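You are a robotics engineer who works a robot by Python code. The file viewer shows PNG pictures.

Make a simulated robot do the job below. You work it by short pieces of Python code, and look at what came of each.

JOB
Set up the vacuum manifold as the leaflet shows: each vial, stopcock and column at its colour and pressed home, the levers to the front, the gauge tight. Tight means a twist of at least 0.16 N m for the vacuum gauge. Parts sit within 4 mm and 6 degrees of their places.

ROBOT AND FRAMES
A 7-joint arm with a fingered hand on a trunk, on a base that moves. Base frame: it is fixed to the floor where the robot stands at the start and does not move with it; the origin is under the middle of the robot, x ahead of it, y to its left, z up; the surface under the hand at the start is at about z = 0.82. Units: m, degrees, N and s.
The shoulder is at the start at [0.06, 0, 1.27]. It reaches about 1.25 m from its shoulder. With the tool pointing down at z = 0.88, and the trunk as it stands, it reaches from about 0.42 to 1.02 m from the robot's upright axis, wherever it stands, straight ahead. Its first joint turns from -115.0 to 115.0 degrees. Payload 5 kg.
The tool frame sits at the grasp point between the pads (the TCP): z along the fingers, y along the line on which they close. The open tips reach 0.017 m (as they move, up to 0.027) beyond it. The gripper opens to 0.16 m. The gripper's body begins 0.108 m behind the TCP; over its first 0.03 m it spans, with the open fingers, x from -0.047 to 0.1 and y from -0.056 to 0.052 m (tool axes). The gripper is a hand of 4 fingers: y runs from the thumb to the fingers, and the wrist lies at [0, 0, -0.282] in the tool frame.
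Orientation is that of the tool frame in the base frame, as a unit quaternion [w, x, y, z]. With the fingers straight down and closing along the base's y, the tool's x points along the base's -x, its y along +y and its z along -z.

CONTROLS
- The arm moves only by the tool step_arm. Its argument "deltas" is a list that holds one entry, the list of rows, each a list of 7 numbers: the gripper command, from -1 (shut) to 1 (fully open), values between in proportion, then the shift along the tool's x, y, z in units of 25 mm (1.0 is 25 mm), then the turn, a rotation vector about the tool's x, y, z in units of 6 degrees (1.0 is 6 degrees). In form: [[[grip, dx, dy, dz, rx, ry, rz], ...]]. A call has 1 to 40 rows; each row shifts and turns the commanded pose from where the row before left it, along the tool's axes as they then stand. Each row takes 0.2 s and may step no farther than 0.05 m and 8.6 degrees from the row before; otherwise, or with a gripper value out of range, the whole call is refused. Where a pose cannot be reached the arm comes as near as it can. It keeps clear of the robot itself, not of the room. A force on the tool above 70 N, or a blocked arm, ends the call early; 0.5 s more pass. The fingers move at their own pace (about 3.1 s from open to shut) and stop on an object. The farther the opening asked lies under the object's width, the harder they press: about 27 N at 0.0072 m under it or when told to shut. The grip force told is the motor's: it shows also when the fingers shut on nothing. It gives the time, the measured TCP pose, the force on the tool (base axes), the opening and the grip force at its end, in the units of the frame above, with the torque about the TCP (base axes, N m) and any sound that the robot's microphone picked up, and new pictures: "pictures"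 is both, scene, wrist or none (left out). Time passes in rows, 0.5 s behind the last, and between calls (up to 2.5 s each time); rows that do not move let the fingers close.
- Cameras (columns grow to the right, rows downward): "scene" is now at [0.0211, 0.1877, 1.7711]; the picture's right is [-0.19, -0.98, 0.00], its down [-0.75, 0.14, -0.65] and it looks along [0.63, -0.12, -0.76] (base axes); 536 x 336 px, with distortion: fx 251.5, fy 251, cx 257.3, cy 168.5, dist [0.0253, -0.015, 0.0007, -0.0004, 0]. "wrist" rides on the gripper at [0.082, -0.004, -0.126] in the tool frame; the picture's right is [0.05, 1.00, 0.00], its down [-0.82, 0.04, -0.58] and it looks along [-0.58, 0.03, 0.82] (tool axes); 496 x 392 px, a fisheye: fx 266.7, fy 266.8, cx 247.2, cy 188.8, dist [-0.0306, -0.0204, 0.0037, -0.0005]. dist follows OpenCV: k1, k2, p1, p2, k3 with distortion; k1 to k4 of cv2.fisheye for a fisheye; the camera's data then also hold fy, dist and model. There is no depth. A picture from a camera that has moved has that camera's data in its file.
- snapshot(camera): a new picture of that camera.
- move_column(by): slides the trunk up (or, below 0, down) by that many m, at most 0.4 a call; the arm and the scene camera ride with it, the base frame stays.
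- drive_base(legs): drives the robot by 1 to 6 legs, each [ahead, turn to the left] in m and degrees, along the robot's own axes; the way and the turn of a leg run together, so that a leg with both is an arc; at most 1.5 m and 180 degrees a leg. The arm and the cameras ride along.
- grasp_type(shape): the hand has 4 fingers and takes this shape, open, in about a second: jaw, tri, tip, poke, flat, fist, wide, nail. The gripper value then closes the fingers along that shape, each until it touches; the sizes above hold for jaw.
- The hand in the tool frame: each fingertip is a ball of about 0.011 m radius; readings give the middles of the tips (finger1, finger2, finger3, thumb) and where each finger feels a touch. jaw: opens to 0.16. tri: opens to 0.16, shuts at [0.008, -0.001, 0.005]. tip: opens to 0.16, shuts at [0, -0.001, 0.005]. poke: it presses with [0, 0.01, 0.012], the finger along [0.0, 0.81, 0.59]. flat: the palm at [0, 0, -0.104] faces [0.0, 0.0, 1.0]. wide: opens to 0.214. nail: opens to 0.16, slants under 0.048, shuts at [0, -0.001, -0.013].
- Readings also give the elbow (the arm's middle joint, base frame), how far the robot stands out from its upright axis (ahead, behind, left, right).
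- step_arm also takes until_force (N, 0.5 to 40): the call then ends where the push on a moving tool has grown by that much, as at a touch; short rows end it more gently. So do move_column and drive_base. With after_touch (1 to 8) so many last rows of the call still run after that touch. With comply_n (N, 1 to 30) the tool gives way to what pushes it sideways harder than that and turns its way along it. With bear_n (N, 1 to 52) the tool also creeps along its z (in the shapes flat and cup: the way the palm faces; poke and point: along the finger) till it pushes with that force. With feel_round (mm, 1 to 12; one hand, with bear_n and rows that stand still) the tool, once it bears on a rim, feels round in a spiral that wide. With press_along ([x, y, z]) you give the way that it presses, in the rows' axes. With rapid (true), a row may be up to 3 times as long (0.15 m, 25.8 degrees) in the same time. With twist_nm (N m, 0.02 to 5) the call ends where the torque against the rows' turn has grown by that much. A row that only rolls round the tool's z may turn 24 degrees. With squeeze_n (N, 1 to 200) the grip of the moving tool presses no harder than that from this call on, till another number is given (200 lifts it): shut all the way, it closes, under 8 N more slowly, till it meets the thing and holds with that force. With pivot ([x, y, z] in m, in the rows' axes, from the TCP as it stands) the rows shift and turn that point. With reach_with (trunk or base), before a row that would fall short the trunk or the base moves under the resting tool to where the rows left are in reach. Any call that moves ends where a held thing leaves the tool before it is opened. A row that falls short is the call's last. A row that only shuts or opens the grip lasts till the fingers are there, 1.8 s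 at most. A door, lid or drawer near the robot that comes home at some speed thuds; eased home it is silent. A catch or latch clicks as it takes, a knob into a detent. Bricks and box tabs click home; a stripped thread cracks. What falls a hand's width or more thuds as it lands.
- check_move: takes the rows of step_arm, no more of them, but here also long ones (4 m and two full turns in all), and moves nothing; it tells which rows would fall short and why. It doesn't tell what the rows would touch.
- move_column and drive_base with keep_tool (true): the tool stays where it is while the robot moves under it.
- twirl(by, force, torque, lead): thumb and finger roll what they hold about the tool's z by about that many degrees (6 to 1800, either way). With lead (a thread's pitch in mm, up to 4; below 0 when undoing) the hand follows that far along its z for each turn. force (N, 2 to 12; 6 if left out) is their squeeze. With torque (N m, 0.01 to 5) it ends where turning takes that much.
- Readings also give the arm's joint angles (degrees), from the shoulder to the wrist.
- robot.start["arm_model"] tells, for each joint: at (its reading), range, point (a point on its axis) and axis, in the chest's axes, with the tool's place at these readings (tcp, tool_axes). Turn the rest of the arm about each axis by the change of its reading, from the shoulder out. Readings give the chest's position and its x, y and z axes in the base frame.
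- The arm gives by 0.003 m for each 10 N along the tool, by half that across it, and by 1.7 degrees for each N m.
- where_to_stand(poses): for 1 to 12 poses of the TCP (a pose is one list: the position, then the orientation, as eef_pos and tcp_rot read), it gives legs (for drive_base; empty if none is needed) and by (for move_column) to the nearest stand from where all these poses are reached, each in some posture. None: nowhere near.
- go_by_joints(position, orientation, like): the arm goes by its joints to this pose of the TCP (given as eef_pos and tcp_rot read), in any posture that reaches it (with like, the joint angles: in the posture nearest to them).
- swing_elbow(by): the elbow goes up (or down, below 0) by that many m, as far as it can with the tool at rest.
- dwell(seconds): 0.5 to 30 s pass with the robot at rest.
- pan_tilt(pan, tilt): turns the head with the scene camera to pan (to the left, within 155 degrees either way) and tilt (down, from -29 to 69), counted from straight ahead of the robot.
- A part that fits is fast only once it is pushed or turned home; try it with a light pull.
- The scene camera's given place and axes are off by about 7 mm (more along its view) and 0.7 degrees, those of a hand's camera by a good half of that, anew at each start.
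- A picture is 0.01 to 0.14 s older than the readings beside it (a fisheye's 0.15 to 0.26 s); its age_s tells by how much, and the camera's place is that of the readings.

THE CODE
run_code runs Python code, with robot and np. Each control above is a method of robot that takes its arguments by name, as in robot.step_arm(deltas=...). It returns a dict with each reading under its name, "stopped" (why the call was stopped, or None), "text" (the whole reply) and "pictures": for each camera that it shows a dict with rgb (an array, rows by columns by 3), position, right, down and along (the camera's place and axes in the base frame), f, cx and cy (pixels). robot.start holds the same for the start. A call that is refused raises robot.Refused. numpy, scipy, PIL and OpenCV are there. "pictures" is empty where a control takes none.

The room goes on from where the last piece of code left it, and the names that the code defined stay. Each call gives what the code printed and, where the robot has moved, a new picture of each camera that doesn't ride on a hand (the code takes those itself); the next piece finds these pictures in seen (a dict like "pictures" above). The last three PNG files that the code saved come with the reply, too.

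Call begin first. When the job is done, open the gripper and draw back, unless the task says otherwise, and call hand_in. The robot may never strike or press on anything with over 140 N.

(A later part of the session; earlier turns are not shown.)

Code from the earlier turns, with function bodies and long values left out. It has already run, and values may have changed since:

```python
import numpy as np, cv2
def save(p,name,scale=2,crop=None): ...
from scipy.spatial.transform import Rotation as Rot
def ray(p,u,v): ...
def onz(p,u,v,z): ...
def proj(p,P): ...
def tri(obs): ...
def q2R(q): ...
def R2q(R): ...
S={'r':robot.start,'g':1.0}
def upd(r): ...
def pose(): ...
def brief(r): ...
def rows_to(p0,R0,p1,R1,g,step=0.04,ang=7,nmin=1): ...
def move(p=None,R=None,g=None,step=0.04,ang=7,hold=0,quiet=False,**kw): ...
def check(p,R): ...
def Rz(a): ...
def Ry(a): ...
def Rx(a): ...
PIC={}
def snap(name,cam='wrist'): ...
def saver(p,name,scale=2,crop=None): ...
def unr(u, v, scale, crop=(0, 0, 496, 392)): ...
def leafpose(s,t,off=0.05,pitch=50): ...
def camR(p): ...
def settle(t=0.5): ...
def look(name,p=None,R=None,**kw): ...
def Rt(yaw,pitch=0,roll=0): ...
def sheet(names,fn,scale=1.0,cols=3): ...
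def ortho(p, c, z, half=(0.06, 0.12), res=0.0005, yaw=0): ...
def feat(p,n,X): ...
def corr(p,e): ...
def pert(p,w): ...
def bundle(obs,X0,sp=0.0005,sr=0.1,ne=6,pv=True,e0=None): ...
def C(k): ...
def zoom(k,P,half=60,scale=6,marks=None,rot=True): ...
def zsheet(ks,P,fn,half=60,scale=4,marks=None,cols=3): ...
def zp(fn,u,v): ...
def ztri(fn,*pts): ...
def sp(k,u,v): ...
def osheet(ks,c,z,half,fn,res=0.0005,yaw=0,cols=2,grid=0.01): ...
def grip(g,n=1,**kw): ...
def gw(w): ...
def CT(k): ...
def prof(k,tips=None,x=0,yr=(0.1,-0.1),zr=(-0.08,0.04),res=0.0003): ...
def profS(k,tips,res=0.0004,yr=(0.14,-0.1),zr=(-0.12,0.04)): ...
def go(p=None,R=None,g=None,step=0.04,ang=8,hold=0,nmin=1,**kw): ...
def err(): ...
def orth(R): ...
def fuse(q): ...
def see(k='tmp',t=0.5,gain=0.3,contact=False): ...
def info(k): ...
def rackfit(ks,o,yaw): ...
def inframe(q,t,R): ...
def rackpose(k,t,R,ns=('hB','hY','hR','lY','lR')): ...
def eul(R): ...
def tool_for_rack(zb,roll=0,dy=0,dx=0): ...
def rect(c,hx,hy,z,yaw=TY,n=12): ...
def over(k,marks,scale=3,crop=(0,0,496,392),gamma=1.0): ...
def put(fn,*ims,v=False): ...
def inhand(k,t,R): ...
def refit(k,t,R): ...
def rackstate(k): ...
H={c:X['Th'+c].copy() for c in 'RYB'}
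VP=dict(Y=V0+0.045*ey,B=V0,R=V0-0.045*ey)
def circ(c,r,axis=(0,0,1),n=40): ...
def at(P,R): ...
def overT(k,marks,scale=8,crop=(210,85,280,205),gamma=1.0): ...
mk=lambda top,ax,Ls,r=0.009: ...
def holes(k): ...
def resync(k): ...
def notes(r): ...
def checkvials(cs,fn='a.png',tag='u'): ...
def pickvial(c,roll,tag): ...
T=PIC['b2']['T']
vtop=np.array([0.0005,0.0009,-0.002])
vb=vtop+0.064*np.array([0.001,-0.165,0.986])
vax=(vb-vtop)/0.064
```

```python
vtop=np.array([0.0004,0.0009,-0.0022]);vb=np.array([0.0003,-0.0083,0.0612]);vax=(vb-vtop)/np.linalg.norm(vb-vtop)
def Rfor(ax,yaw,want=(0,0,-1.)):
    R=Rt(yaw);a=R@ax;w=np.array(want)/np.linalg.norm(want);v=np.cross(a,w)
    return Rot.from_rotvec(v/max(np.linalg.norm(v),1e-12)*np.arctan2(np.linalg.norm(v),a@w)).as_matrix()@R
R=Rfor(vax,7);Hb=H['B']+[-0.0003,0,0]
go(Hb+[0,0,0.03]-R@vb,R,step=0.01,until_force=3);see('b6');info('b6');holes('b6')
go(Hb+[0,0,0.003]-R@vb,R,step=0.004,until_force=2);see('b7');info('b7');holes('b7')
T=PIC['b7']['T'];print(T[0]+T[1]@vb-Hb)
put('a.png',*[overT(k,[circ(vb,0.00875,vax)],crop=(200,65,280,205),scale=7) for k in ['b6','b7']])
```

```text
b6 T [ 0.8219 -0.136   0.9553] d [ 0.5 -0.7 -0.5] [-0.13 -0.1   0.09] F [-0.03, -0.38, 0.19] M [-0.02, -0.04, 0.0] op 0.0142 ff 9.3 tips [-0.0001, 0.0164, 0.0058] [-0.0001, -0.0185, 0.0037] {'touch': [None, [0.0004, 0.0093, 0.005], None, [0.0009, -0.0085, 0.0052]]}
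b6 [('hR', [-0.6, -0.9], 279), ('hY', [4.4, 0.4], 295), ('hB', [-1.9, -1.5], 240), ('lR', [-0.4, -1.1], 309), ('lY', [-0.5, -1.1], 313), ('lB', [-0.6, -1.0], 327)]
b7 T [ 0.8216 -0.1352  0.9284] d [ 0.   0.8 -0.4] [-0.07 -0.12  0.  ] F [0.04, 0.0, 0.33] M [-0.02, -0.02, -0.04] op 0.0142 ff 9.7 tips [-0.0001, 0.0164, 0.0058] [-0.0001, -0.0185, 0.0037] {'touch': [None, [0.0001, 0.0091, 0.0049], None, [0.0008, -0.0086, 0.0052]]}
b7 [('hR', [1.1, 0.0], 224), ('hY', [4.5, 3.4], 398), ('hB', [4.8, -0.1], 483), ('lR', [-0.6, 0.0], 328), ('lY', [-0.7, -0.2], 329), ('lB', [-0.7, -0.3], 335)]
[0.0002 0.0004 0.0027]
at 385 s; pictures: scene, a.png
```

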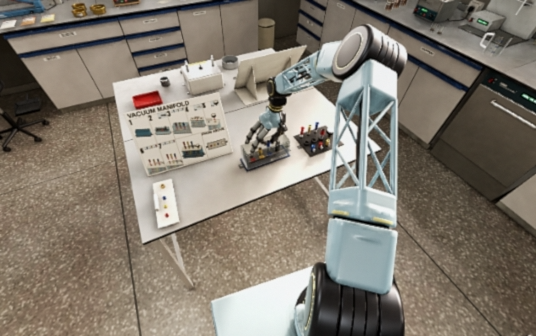

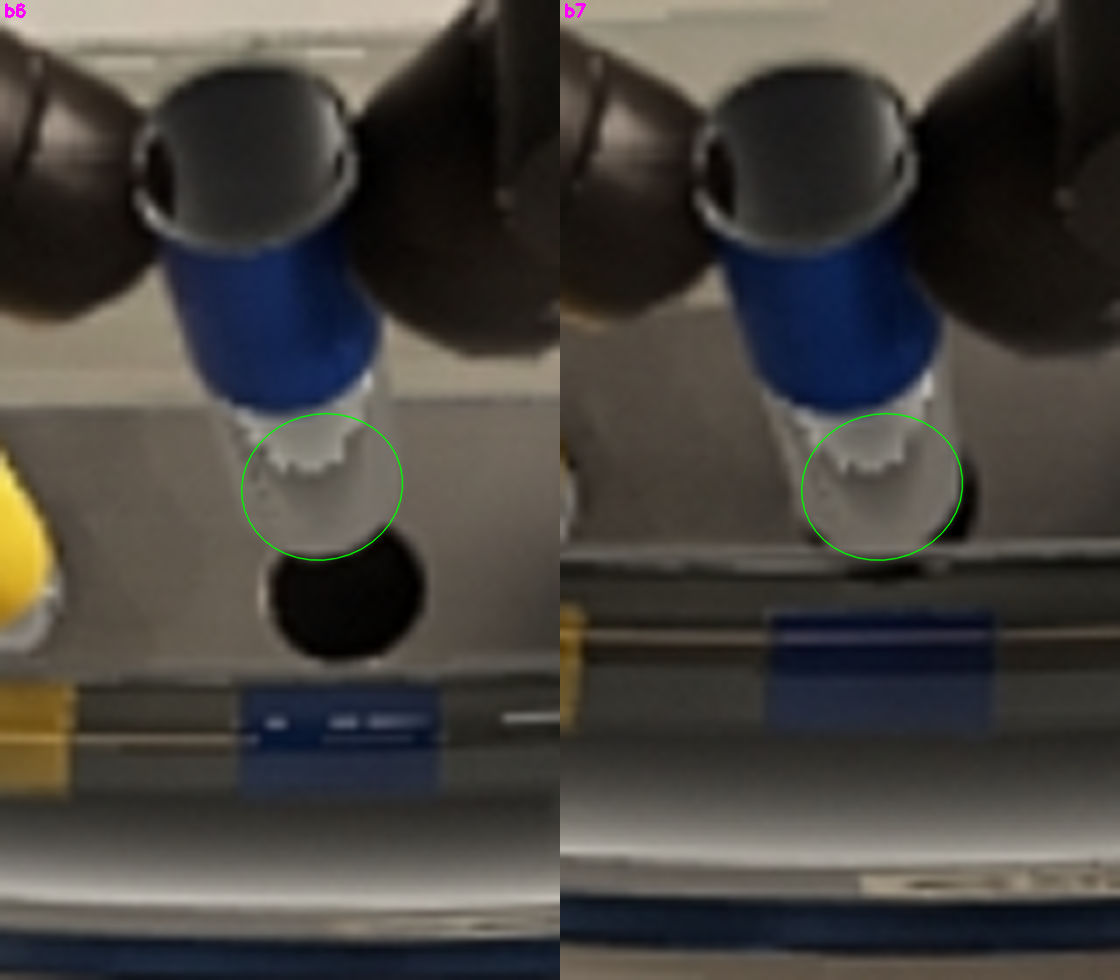

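```python
Hb=Hb+[-0.0005,-0.0006,0]
go(Hb+[0,0,0.002]-R@vb,R)
r=go(Hb+[0,0,-0.028]-R@vb,R,step=0.001,until_force=2.5);see('b8',contact=True);info('b8');notes(r);print(PIC['b8']['r']['fingertips'])
T=PIC['b8']['T'];print(T[0]+T[1]@vb-Hb)
put('a.png',overT('b8',[circ(vb,0.00875,vax)],crop=(200,65,280,205),scale=7));sheet(['b8'],'b.png',2,1)
```

```text
STOPPED: stopped in row 6: the force on the tool changed by as much as was asked; the commanded pose now lies on the row's line, as far along as the tool got
b8 T [ 0.8225 -0.1357  0.9245] d [-0.5  0.3  0. ] [ 0.01 -0.03 -0.08] F [-0.09, -0.54, 1.54] M [0.17, 0.04, 0.04] op 0.0142 ff 10.3 tips [-0.0001, 0.0164, 0.0058] [-0.0001, -0.0185, 0.0037] {'touch': [[0.0299, 0.0941, 0.0132], [-0.0005, 0.0091, 0.0049], [-0.0309, 0.0933, 0.0143], [0.0006, -0.0085, 0.0051]]}
  | ['touch: [[0.0315, 0.0939, 0.013], [-0.0003, 0.0091, 0.0044], [-0.031, 0.0934, 0.0136], [0.0006, -0.0083, 0.0052]]', "stopped in row 6: the force on the tool changed by as much as was asked; the commanded pose now lies on the row's line, as far along as the tool got"] [0.823, -0.136, 0.9245] [-0.1, -0.3, 0.5]
[[0.03, 0.095, 0.0046], [-0.0001, 0.0164, 0.0058], [-0.0295, 0.0959, 0.0041], [-0.0001, -0.0185, 0.0037]]
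[ 0.0014  0.0007 -0.0011]
at 388 s; pictures: scene, a.png, b.png
```

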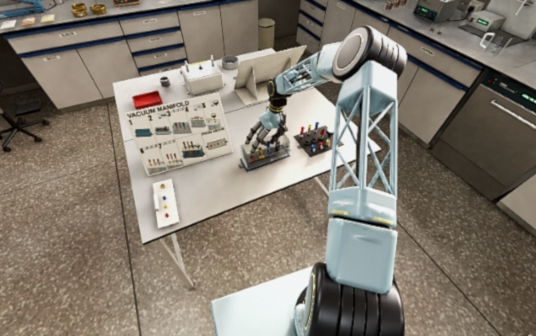

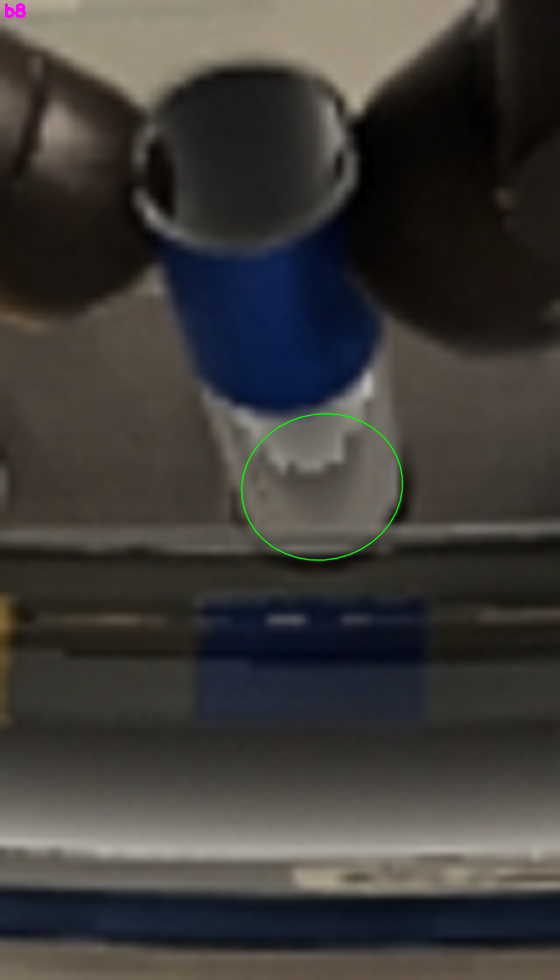

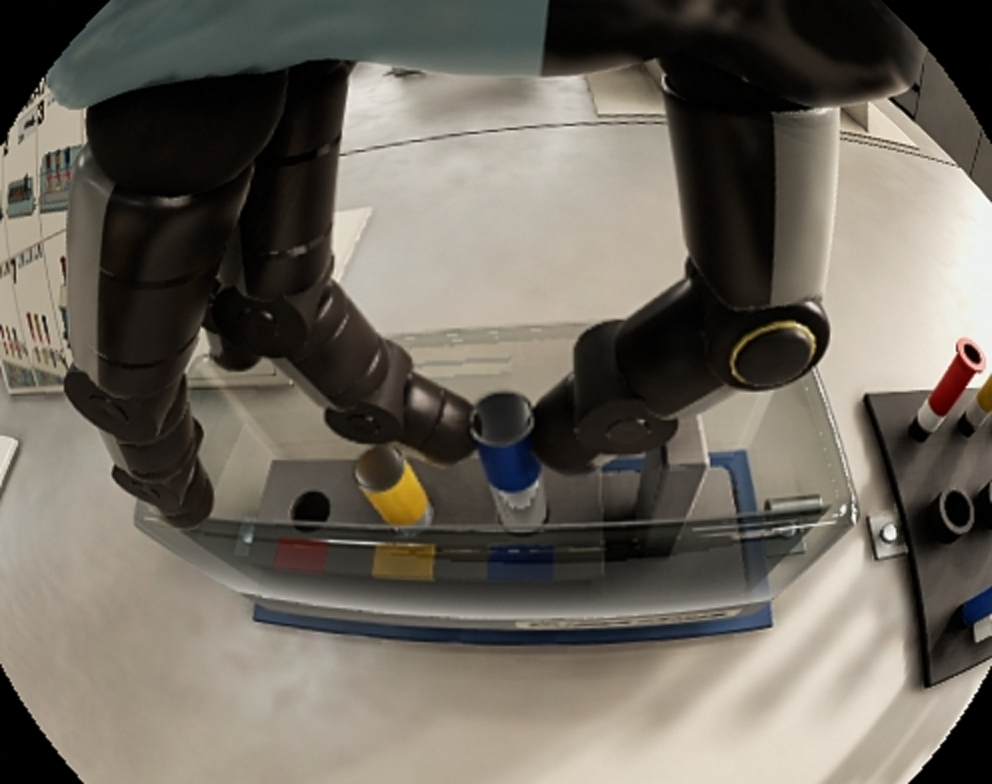

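```python
T=PIC['b8']['T'];b0=T[0]+T[1]@vb;S['cmd']=(T[0],S['cmd'][1])
R2=Rz(7)@Rx(2.5)@Rz(-7)@R
go(b0-R2@vb,R2,ang=0.6)
r=go(b0+[-0.0002,0,-0.012]-R2@vb,R2,step=0.0008,until_force=4);see('b9',contact=True);info('b9');notes(r);print(PIC['b9']['r']['fingertips'])
T=PIC['b9']['T'];print(T[0]+T[1]@vb-Hb)
put('a.png',overT('b9',[circ(vb,0.00875,vax)],crop=(200,65,280,205),scale=7));sheet(['b9'],'b.png',2,1)
```

```text
STOPPED: stopped in row 9: the force on the tool changed by as much as was asked; the commanded pose now lies on the row's line, as far along as the tool got
b9 T [ 0.8212 -0.1381  0.9203] d [-0.2 -0.3  0.6] [ 0.01 -0.09 -0.09] F [0.05, -0.28, 1.21] M [0.11, 0.03, -0.02] op 0.0142 ff 10.2 tips [-0.0001, 0.0164, 0.0058] [-0.0001, -0.0185, 0.0037] {'touch': [[0.0319, 0.0946, 0.014], [-0.0006, 0.0089, 0.0046], [-0.031, 0.0934, 0.0125], [0.0005, -0.0091, 0.0052]]}
  | ['touch: [[0.0307, 0.094, 0.0139], [-0.0009, 0.0086, 0.0055], [-0.031, 0.0942, 0.0129], [0.0012, -0.0091, 0.0049]]', "stopped in row 9: the force on the tool changed by as much as was asked; the commanded pose now lies on the row's line, as far along as the tool got"] [0.8214, -0.1378, 0.9197] [-0.4, -0.3, 1.0]
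[[0.0297, 0.0965, 0.0039], [-0.0001, 0.0164, 0.0058], [-0.0295, 0.0959, 0.0041], [-0.0001, -0.0185, 0.0037]]
[-0.0005  0.0011 -0.0052]
at 392 s; pictures: scene, a.png, b.png
```

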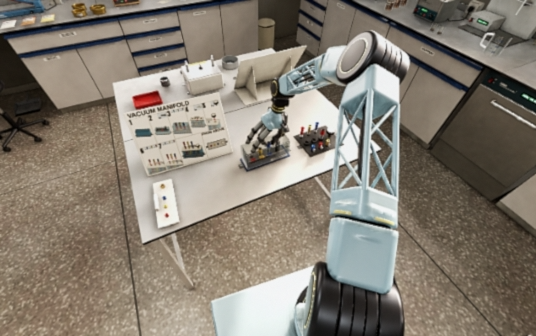

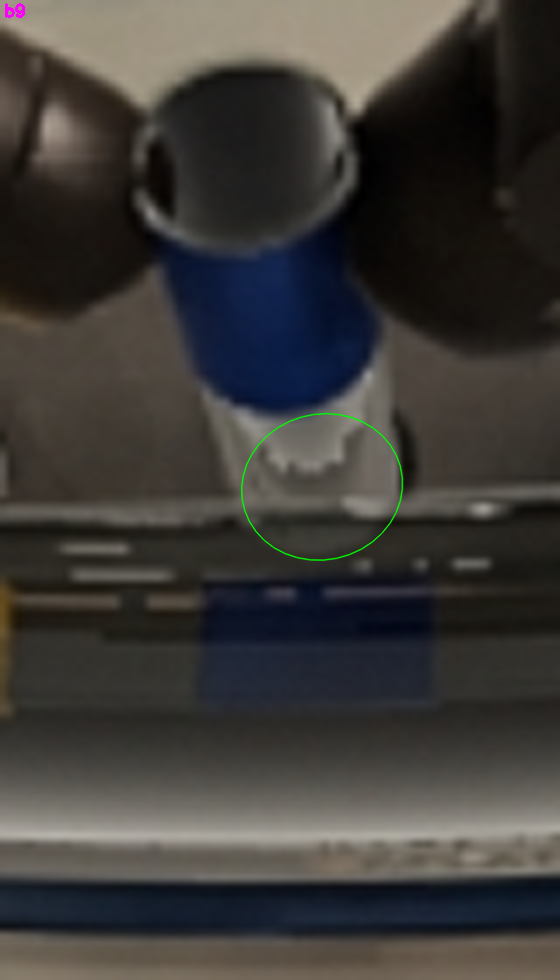

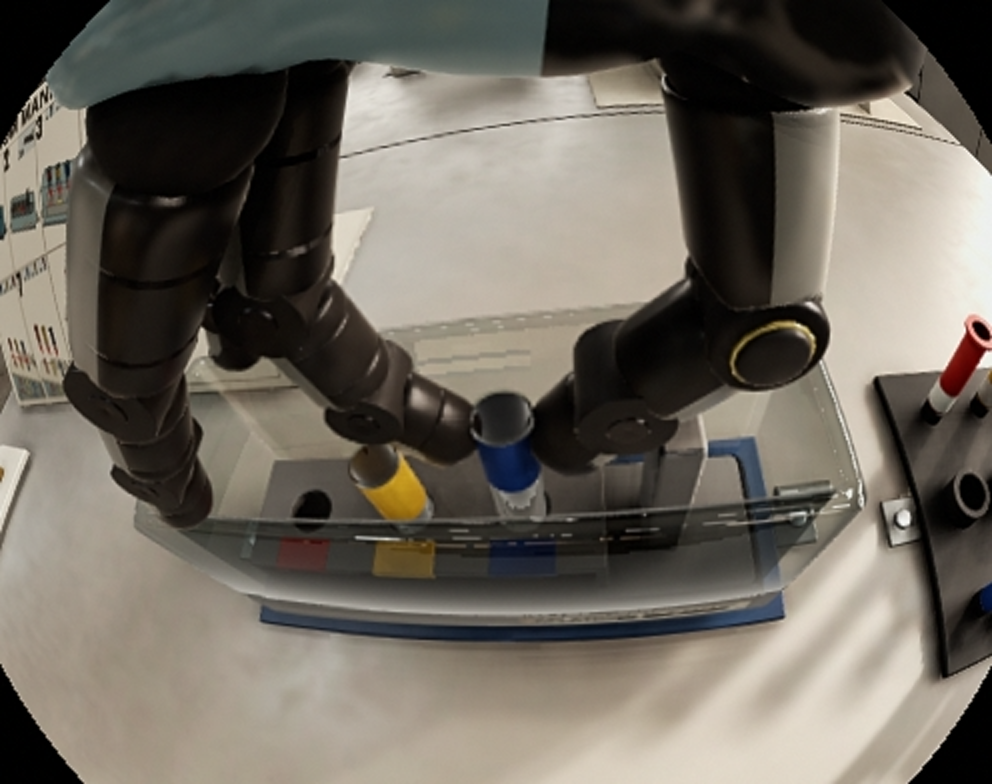

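```python
r=grip(gw(0.0215),3);notes(r);see('b10',contact=True);info('b10')
go(S['cmd'][0]+[0,0,0.05],step=0.008,until_force=4);S['g']=gw(0.09)
checkvials('YB')
```

```text
| ['touch: [[0.0312, 0.0946, 0.0127], -, [-0.0315, 0.0932, 0.0131], [-0.0004, -0.0424, -0.0056]]'] [0.8215, -0.1376, 0.9198] [0.01, -0.03, 1.42]
b10 T [ 0.8217 -0.1376  0.9203] d [0.3 0.2 0.6] [-0.25 -0.07 -0.02] F [-0.24, 0.25, 1.58] M [0.04, -0.02, 0.03] op 0.0207 ff 0.0 tips [0.0, 0.0201, 0.0067] [-0.0004, -0.0227, 0.0042] {'touch': [[0.031, 0.0935, 0.0147], None, None, [-0.0003, -0.0419, -0.0055]]}
at 404 s; pictures: scene, a.png
```

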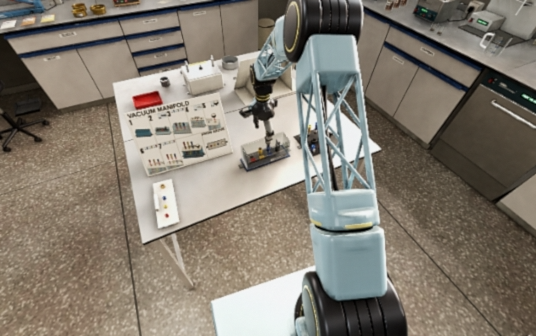

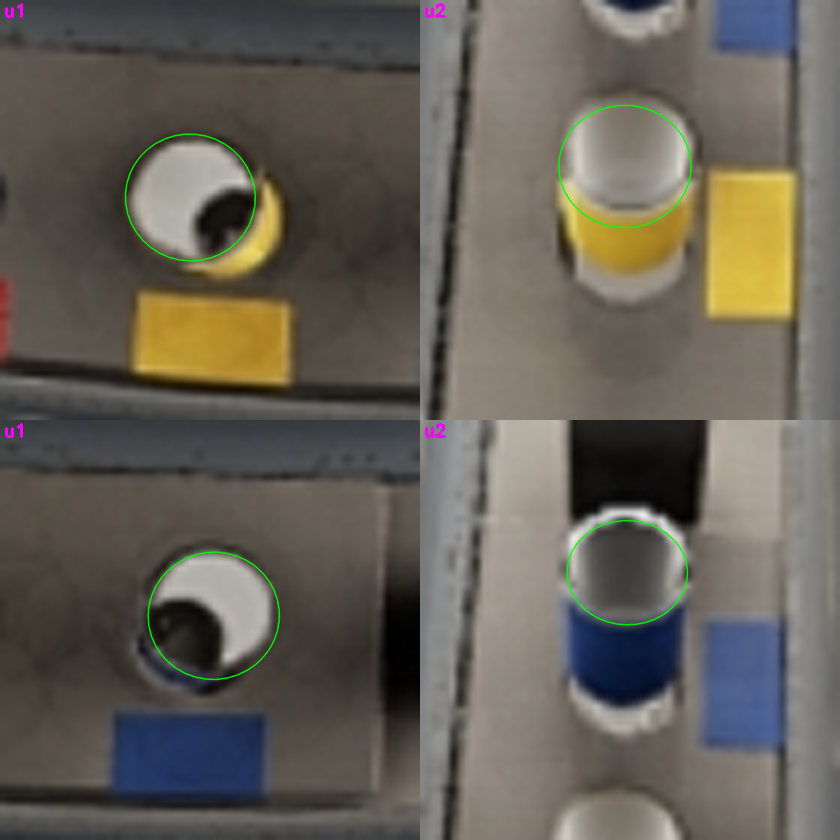

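```python
def pickvial(c,roll,tag,z=0.8845):
    R=Rt(-218,0,roll);Pv=np.array([*VP[c],z])
    go([0.83,-0.25,1.04],Rt(-130));go(at(Pv+[0,0,0.09],R),R,g=gw(0.027),hold=3)
    go(at(Pv+[0,0,0.035],R),R);see(tag+'0',gain=0.3);info(tag+'0')
    r=go(at(Pv,R),R,step=0.004,until_force=2.5);see(tag+'1');info(tag+'1')
    put('a.png',*[over(k,[circ([*VP[c],0.892],0.00875)],4,(160,110,330,250)) for k in [tag+'0',tag+'1']])
pickvial('R',9,'e',0.886)
```

```text
e0 T [ 0.8517 -0.4442  0.926 ] d [-0.3  0.9  0.1] [-0.39  0.05 -0.09] F [0.14, 0.05, 0.2] M [0.0, 0.0, 0.01] op 0.0268 ff 0.1 tips [0.0003, 0.0239, 0.006] [0.0003, -0.0262, 0.004] {}
e1 T [ 0.8522 -0.4446  0.8922] d [0.6 0.2 2. ] [-0.4  -0.01 -0.04] F [0.58, -0.09, 0.28] M [0.0, -0.02, -0.02] op 0.0268 ff 0.0 tips [0.0003, 0.0239, 0.006] [0.0003, -0.0262, 0.004] {}
at 413 s; pictures: scene, a.png
```

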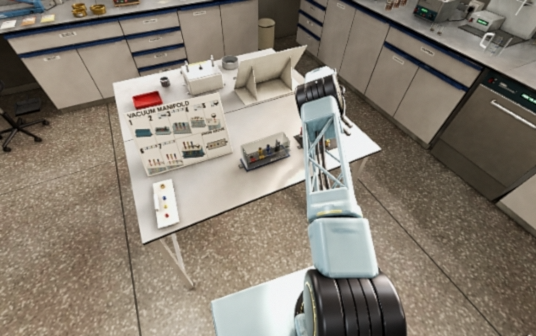

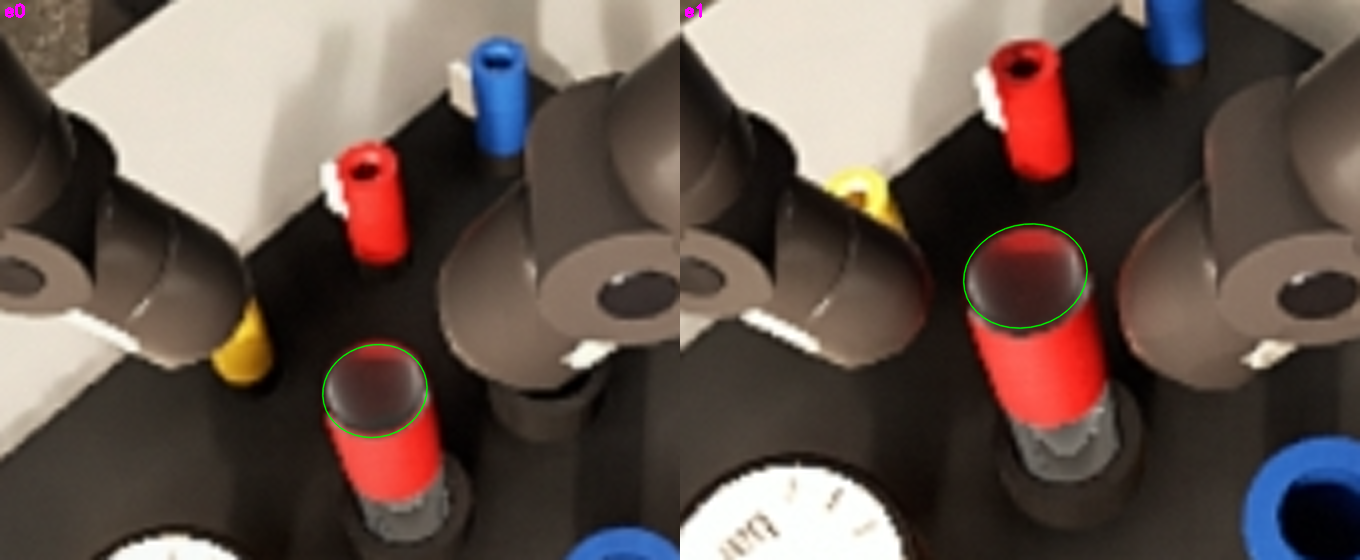

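```python
go(S['cmd'][0]+[0,0,-0.0007])
r=grip(gw(0.008),4,squeeze_n=10);see('e2');info('e2')
T=PIC['e2']['T'];vtop=T[1].T@(np.array([*VP['R'],0.892])-T[0]);vax=T[1].T@[0,0,-1.];print(vtop,vax)
r=go(S['cmd'][0]+[0,0,0.025],step=0.003,until_force=5);see('e3');info('e3')
go(S['cmd'][0]+[0,0,0.12],step=0.015)
go([0.82,-0.27,1.04],Rt(-110,0,10),step=0.02)
go([0.81,-0.06,1.03],Rt(7,0,12),step=0.02);see('e5');info('e5');holes('e5')
vax=np.array([0.0,-0.135,0.991]);vtop=vtop+[0,0.0004,0]
put('a.png',*[overT(k,mk(vtop,vax,[0,0.03,0.064],0.00875),crop=(200,85,280,205),scale=7) for k in ['e3','e5']],overT('e5',[],crop=(200,85,280,205),scale=7))
```

```text
e2 T [ 0.8524 -0.4447  0.8919] d [0.7 0.1 1.7] [-0.26 -0.02 -0.03] F [-0.02, 0.54, -0.35] M [0.02, -0.02, 0.0] op 0.0155 ff 10.2 tips [-0.0001, 0.0164, 0.0062] [0.0001, -0.0203, 0.0042] {'touch': [None, [-0.0007, 0.0083, 0.0041], None, [0.0011, -0.0106, 0.0049]]}
[-0.0004  0.0002 -0.0001] [-0.0043 -0.1613  0.9869]
e3 T [ 0.8524 -0.4451  0.9161] d [ 0.3 -0.6 -0.3] [-0.26  0.1  -0.03] F [0.05, -0.08, -0.19] M [0.02, -0.01, -0.02] op 0.0155 ff 10.3 tips [-0.0001, 0.0164, 0.0062] [0.0001, -0.0203, 0.0042] {'touch': [None, [-0.0008, 0.0085, 0.0052], None, [0.0012, -0.0098, 0.0052]]}
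e5 T [ 0.8098 -0.0591  1.0299] d [-0.3  1.4 -0.2] [ 0.17  0.27 -0.2 ] F [-0.17, -0.14, -0.18] M [0.03, 0.01, 0.0] op 0.0136 ff 10.2 tips [0.0, 0.0168, 0.0059] [-0.0004, -0.0185, 0.0044] {'touch': [None, [-0.0011, 0.0094, 0.0051], None, [0.0007, -0.0089, 0.0047]]}
e5 [('hR', [-0.3, 0.1], 284), ('hY', [4.5, -0.1], 633), ('hB', [0.6, 1.9], 133), ('lR', [0.3, 0.4], 364), ('lY', [0.2, 0.4], 352), ('lB', [0.0, 0.0], 354)]
at 428 s; pictures: scene, a.png
```

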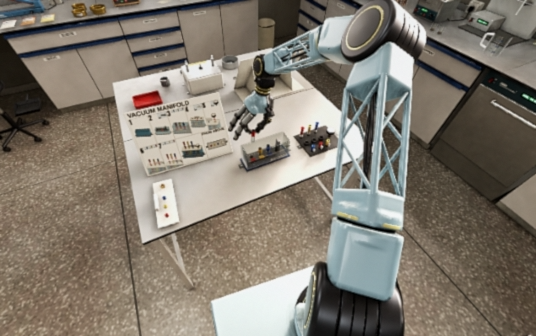

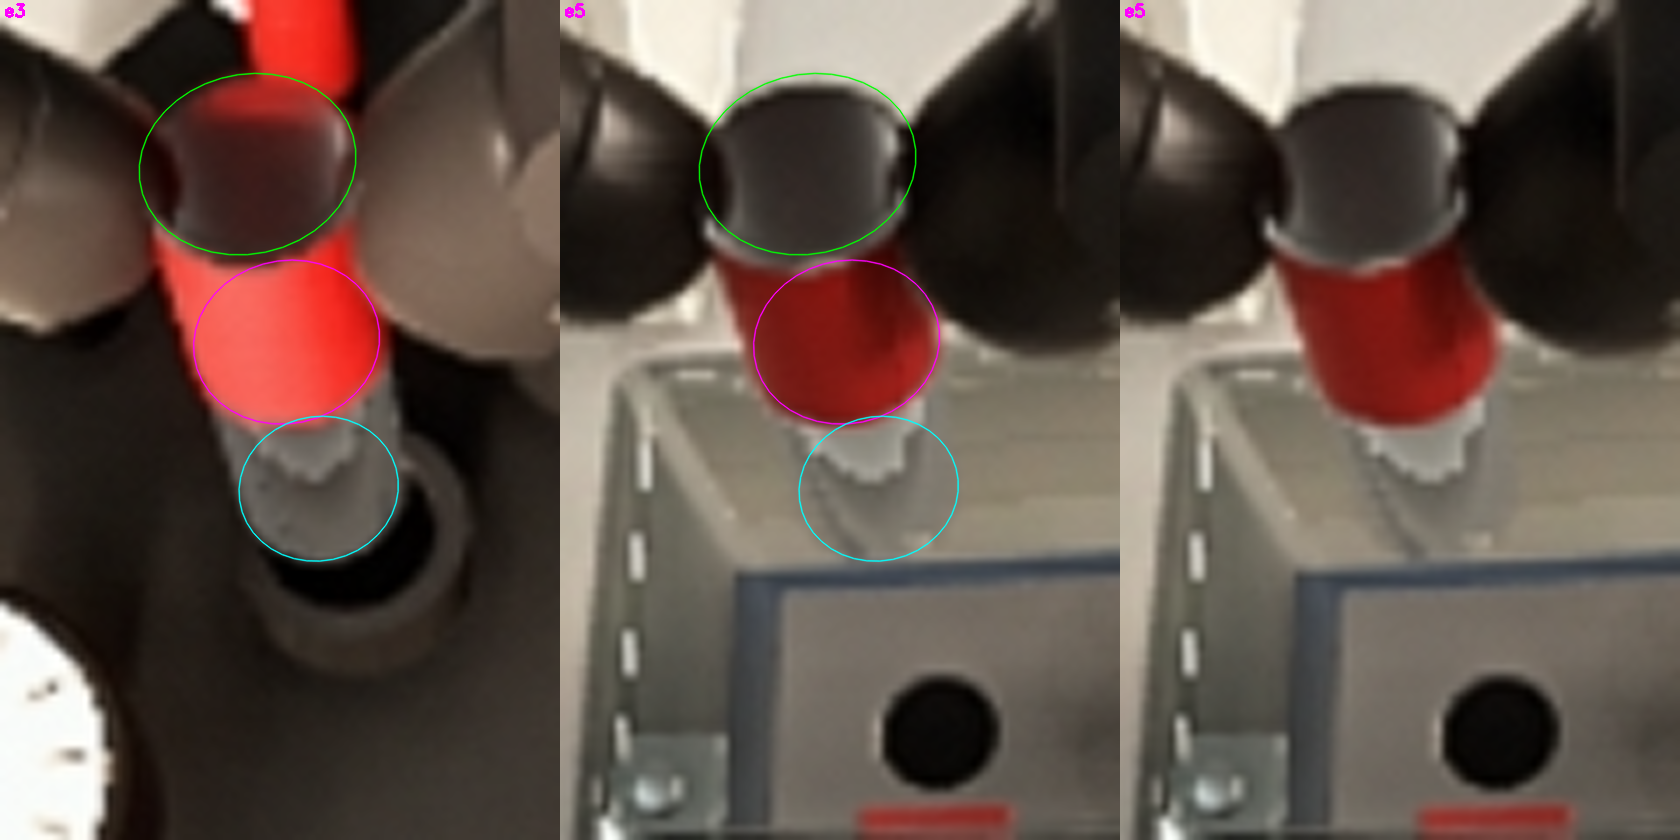

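```python
vtop=np.array([0.0006,0.0008,-0.0001]);vb=np.array([0.0004,-0.0078,0.0633]);vax=(vb-vtop)/np.linalg.norm(vb-vtop)
R0=Rfor(vax,7);Rl=lambda a:Rz(7)@Rx(a)@Rz(-7)@R0
Hr=H['R']+[-0.0004,0.0001,0];R=Rl(7)
go(Hr+[0,0,0.03]-R@vb,R,step=0.01,until_force=3);see('e6');info('e6');holes('e6')
r=go(Hr+[0,0,0.004]-R@vb,R,step=0.003,until_force=2);see('e7');info('e7');holes('e7')
T=PIC['e7']['T'];print(T[0]+T[1]@vb-Hr)
put('a.png',*[overT(k,[circ(vb,0.00875,vax)],crop=(200,65,280,205),scale=7) for k in ['e6','e7']])
```

```text
e6 T [ 0.8113 -0.0555  0.9571] d [-0.3 -1.2  0.5] [-0.49 -0.24  0.23] F [0.05, -0.06, 0.07] M [-0.03, -0.01, -0.01] op 0.0136 ff 9.7 tips [0.0, 0.0168, 0.0059] [-0.0004, -0.0185, 0.0044] {'touch': [None, [-0.0009, 0.0081, 0.0052], None, [0.001, -0.0088, 0.0043]]}
e6 [('hR', [-2.1, -0.9], 240), ('hY', [3.5, -0.8], 423), ('hB', [3.2, 0.4], 221), ('lR', [-0.9, -0.3], 303), ('lY', [-0.9, -0.1], 303), ('lB', [-0.9, -0.1], 333)]
e7 T [ 0.8114 -0.0543  0.9312] d [-0.   0.7  0.7] [0.18 0.11 0.18] F [-0.14, -0.02, -0.12] M [0.01, 0.02, 0.01] op 0.0136 ff 9.9 tips [0.0, 0.0168, 0.0059] [-0.0004, -0.0185, 0.0044] {'touch': [None, [-0.0006, 0.0099, 0.005], None, [0.0011, -0.008, 0.0052]]}
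e7 [('hR', [2.8, 2.9], 384), ('hY', [6.0, -1.2], 354), ('hB', [5.2, -0.4], 293), ('lR', [-0.4, 0.2], 312), ('lY', [-0.5, 0.4], 321), ('lB', [-0.6, 0.3], 346)]
[-0.0002  0.0006  0.0044]
at 434 s; pictures: scene, a.png
```

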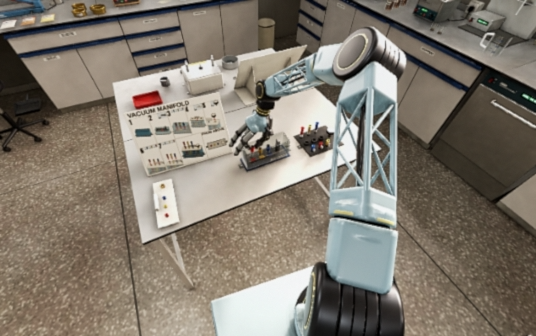

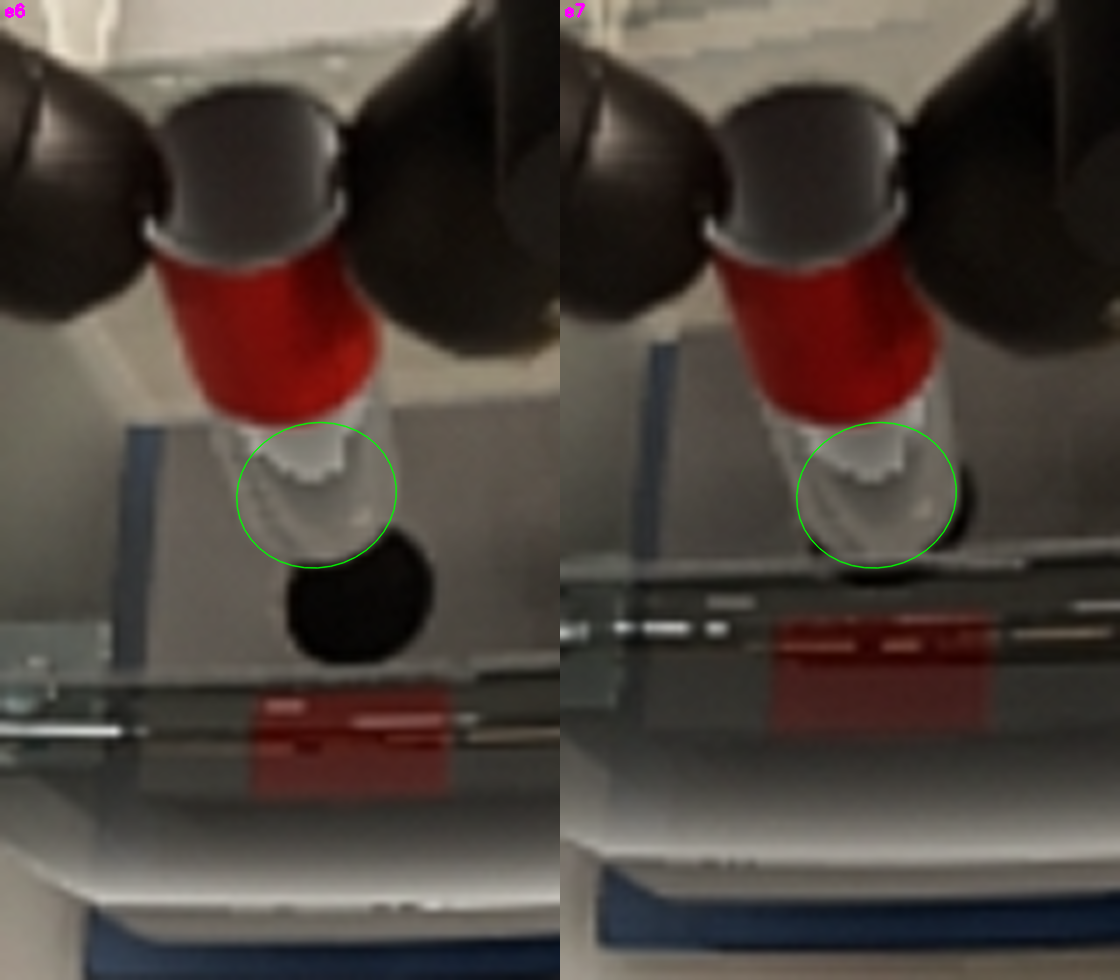

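```python
EY=Rz(7)[:,1];EX=Rz(7)[:,0]
r=go(Hr+EY*-0.0003+[0,0,-0.002]-R@vb,R,step=0.001,until_force=2);see('e8',contact=True);info('e8')
if not r['stopped']:
    R=Rl(9);r=go(Hr+EY*0.0004+[0,0,-0.0065]-R@vb,R,step=0.001,until_force=2);see('e9',contact=True);info('e9');notes(r)
    T=PIC['e9']['T'];print(T[0]+T[1]@vb-Hr)
put('a.png',*[overT(k,[circ(vb,0.00875,vax)],crop=(200,65,280,205),scale=7) for k in ['e8','e9'] if k in PIC]);sheet(['e9' if 'e9' in PIC else 'e8'],'b.png',2,1)
```

```text
e8 T [ 0.8118 -0.0548  0.9258] d [0.3 0.3 1. ] [0.22 0.14 0.02] F [0.03, 0.26, -0.16] M [0.01, 0.0, -0.01] op 0.0136 ff 9.6 tips [0.0, 0.0168, 0.0059] [-0.0004, -0.0185, 0.0044] {'touch': [None, [-0.0011, 0.0091, 0.0044], None, [0.0012, -0.0091, 0.0054]]}
e9 T [ 0.8117 -0.0574  0.9206] d [-0.  -0.8  0.7] [-0.09 -0.1  -0.36] F [-0.28, 0.33, 0.15] M [0.0, -0.03, 0.01] op 0.0135 ff 10.2 tips [0.0, 0.0168, 0.0059] [-0.0004, -0.0185, 0.0044] {'touch': [None, [-0.0018, 0.0089, 0.0048], None, [0.0011, -0.0098, 0.0052]]}
  | ['touch: [-, [-0.0009, 0.0089, 0.0052], -, [0.0009, -0.0093, 0.0048]]'] [0.8123, -0.0572, 0.9204] [0.8, 0.8, 0.4]
[ 0.0001 -0.0005 -0.0058]
at 439 s; pictures: scene, a.png, b.png
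```

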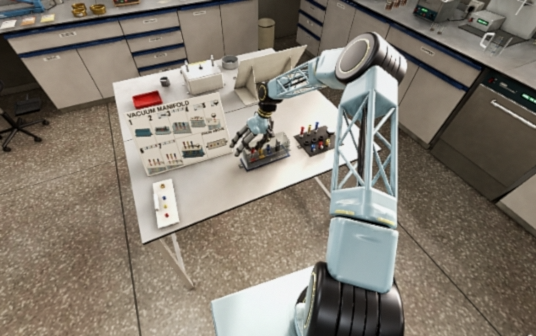

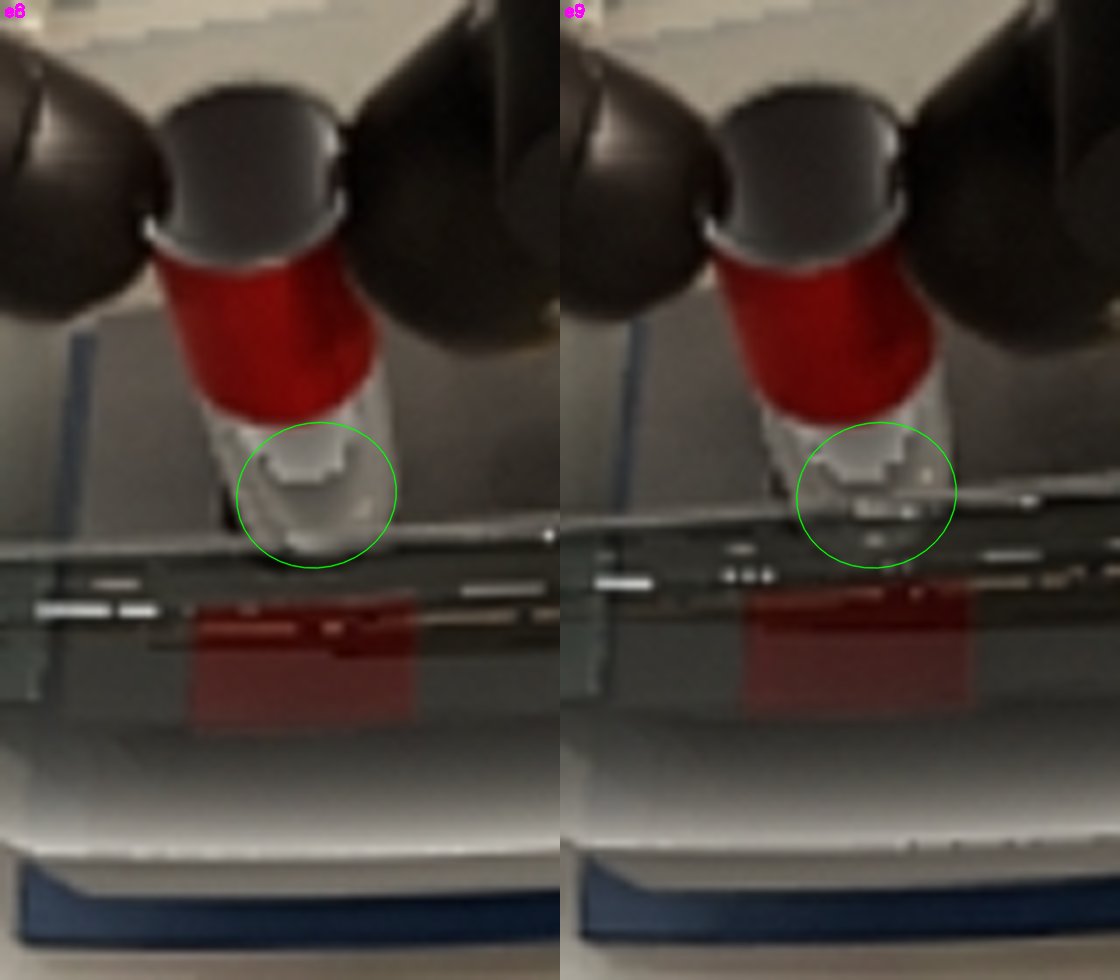

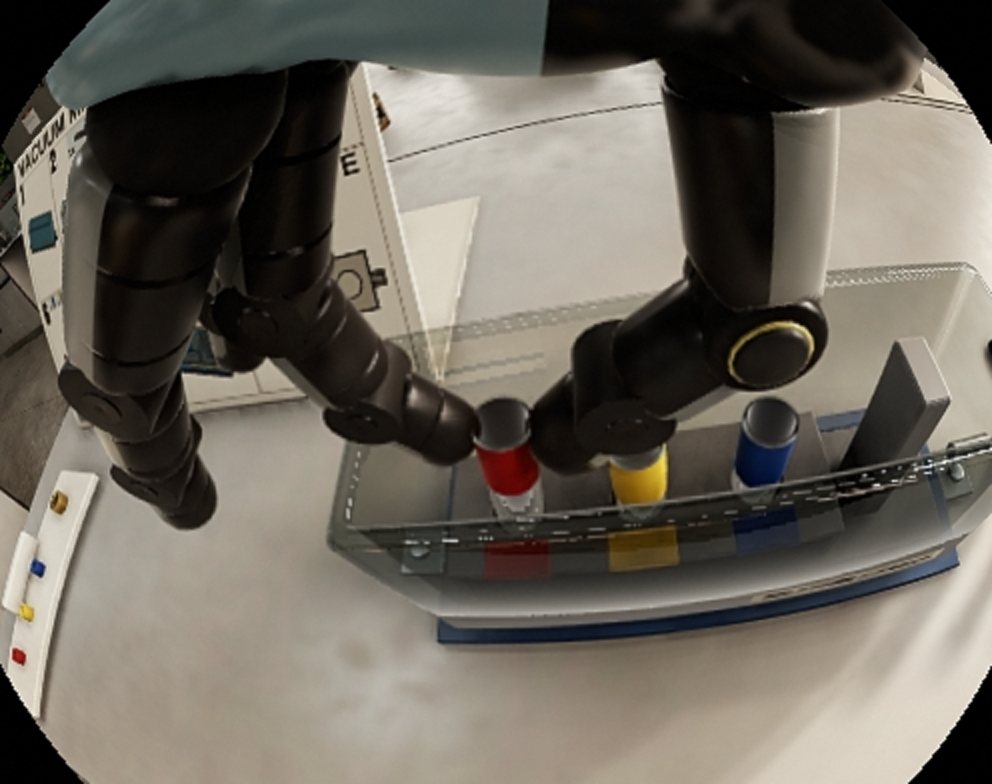

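```python
go(S['cmd'][0]+EY*0.0006+[0,0,0.0003])
r=grip(gw(0.0205),3);notes(r);see('e10',contact=True);info('e10')
go(S['cmd'][0]+[0,0,0.05]-EY*0.003,step=0.008,until_force=4);S['g']=gw(0.09)
checkvials('RYB')
```

```text
| [] [0.8123, -0.0576, 0.9204] [-0.17, 0.28, 0.19]
e10 T [ 0.8117 -0.0574  0.9206] d [ 0.1 -1.4  0.4] [-0.12 -0.1  -0.36] F [-0.1, -0.07, 0.13] M [-0.02, -0.02, 0.0] op 0.0207 ff 0.0 tips [-0.0003, 0.0213, 0.0073] [-0.0001, -0.0228, 0.0041] {}
at 452 s; pictures: scene, a.png
```

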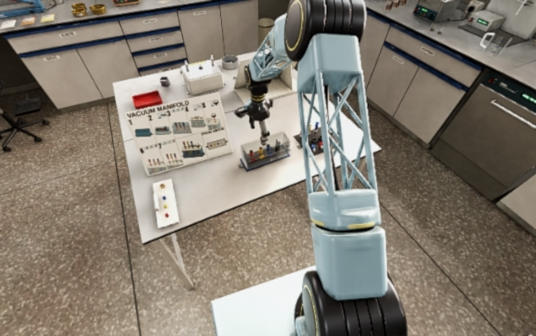

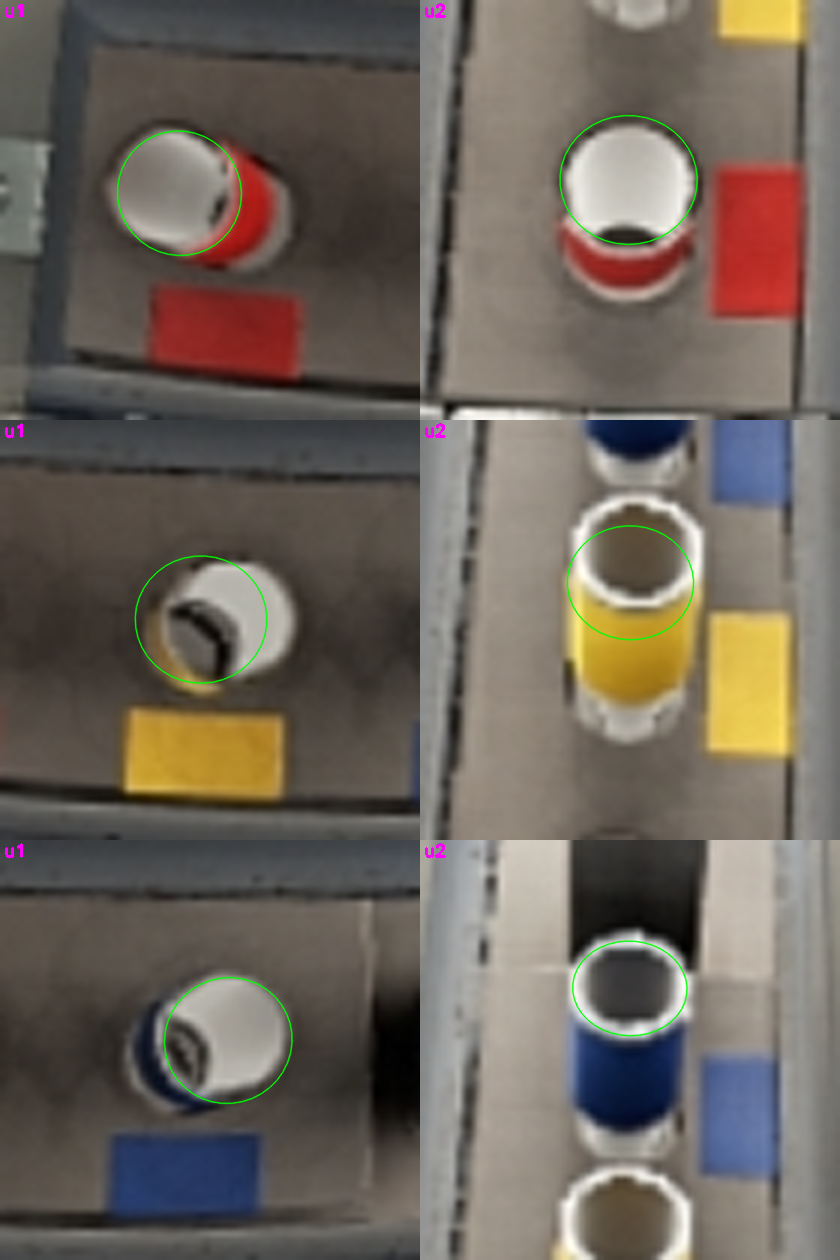

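```python
print(ztri.__name__)
go([0.815,-0.09,1.0],Rt(7));r=upd(robot.grasp_type(shape='poke'));S['g']=1
R=Rt(7);nl=np.array([0,0.004,0.019])
def thumbon(xy,drag=None,press=8,tag='n'):
    vt=np.array([xy[0],xy[1],0.903])
    go(vt+[0,0,0.035]-R@nl,R);see(tag+'0');go(vt+[0,0,0.006]-R@nl,R,step=0.005,until_force=2);see(tag+'0')
    r=go(vt+[0,0,-0.008]-R@nl,R,step=0.0007,until_force=2.0);see(tag+'1',contact=True);info(tag+'1')
    if drag is not None:
        d=R.T@np.array([drag[0],drag[1],0])/10/0.025
        r=upd(robot.step_arm(deltas=[[[1,d[0],d[1],0,0,0,0]]*10+[[1,0,0,0,0,0,0]]*2],bear_n=2.0,press_along=[0,0,1]));notes(r)
    r=upd(robot.step_arm(deltas=[[[1,0,0,0,0,0,0]]*8],bear_n=press,press_along=[0,0,1]));notes(r);S['cmd']=pose()
    see(tag+'2',contact=True);info(tag+'2');S['cmd']=(PIC[tag+'2']['T'][0]-[0,0,0.002],R)
    go(S['cmd'][0]+[0,0,0.01],step=0.002);go(S['cmd'][0]+[0,0,0.03],step=0.02);see('tmp',gain=0.6)
thumbon(H['Y'][:2]+[-0.0003,-0.004],(-0.0003,0.004),6,'ny')
thumbon(H['B'][:2]+[-0.0002,-0.0003],None,6,'nb')
thumbon(H['R'][:2]+[-0.0002,0.0008],None,6,'nr')
go([0.816,-0.09,1.0],Rt(7),step=0.02);r=upd(robot.grasp_type(shape='tip'));S['g']=gw(0.09)
checkvials('RYB')
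```

```text
ztri
STOPPED: stopped in row 13: the force on the tool changed by as much as was asked; the commanded pose now lies on the row's line, as far along as the tool got
ny1 T [ 0.8157 -0.1003  0.922 ] d [-0.1  0.6  0.3] [-0.01  0.01  0.01] F [-0.2, -0.19, 1.76] M [0.01, 0.03, -0.01] op 0.0 ff 0.1 tips [-0.0003, 0.0134, -0.0389] [0.0005, -0.0001, 0.004] {'touch': [None, None, None, [0.0033, 0.0039, 0.0188]]}
  | ['touch: [-, -, -, [0.0027, 0.0046, 0.0185]]'] [0.8171, -0.0965, 0.921] [0.09, 0.32, 1.3]
  | ['touch: [-, -, -, [0.0001, 0.005, 0.0174]]'] [0.8169, -0.0961, 0.9208] [-0.26, 0.08, 4.59]
ny2 T [ 0.8166 -0.0957  0.9212] d [-0.3  0.4  0.4] [ 0.02 -0.03  0.03] F [-0.39, 0.33, 6.73] M [0.06, 0.0, -0.01] op 0.0 ff 0.0 tips [-0.0003, 0.0134, -0.0389] [-0.0005, 0.0016, 0.0045] {'touch': [None, None, None, [0.0001, 0.005, 0.0177]]}
STOPPED: stopped in row 11: the force on the tool changed by as much as was asked; the commanded pose now lies on the row's line, as far along as the tool got
nb1 T [ 0.8219 -0.1397  0.9216] d [-0.   0.3  0.7] [-0.15 -0.02 -0.02] F [-0.12, -0.25, 1.19] M [0.03, -0.02, 0.0] op 0.0 ff 0.0 tips [-0.0003, 0.0134, -0.0389] [0.0008, -0.0006, 0.0045] {'touch': [None, None, None, [-0.0009, 0.0052, 0.0191]]}
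  | ['touch: [-, -, -, [-0.0004, 0.005, 0.0183]]'] [0.8205, -0.1392, 0.9211] [-0.25, -0.67, 4.75]
nb2 T [ 0.8215 -0.1399  0.9222] d [ 1.  -0.7  1.1] [-0.01  0.04 -0.01] F [-0.18, -0.62, 6.34] M [0.03, 0.04, 0.0] op 0.0 ff 0.0 tips [-0.0003, 0.0134, -0.0389] [0.0004, 0.0006, 0.004] {'touch': [None, None, None, [0.001, 0.0046, 0.0179]]}
STOPPED: stopped in row 11: the force on the tool changed by as much as was asked; the commanded pose now lies on the row's line, as far along as the tool got
nr1 T [ 0.8104 -0.0507  0.9218] d [ 0.  -0.   0.5] [-0.02  0.05  0.02] F [-0.09, -0.43, 1.63] M [0.02, -0.04, 0.03] op 0.0 ff 0.0 tips [-0.0003, 0.0134, -0.0389] [0.0, -0.0004, 0.0042] {'touch': [None, None, None, [0.0042, 0.0039, 0.0198]]}
  | ['touch: [-, -, -, [0.0005, 0.005, 0.0181]]'] [0.8101, -0.0505, 0.9213] [0.09, -0.41, 5.19]
nr2 T [ 0.8102 -0.0506  0.9214] d [ 0.1 -0.1  0.1] [-0.13 -0.05 -0.11] F [0.23, -0.73, 7.6] M [0.0, 0.01, -0.02] op 0.0 ff 0.0 tips [-0.0003, 0.0134, -0.0389] [0.0, -0.0004, 0.0042] {'touch': [None, None, None, [0.0016, 0.0046, 0.0191]]}
at 505 s; pictures: scene, a.png
```

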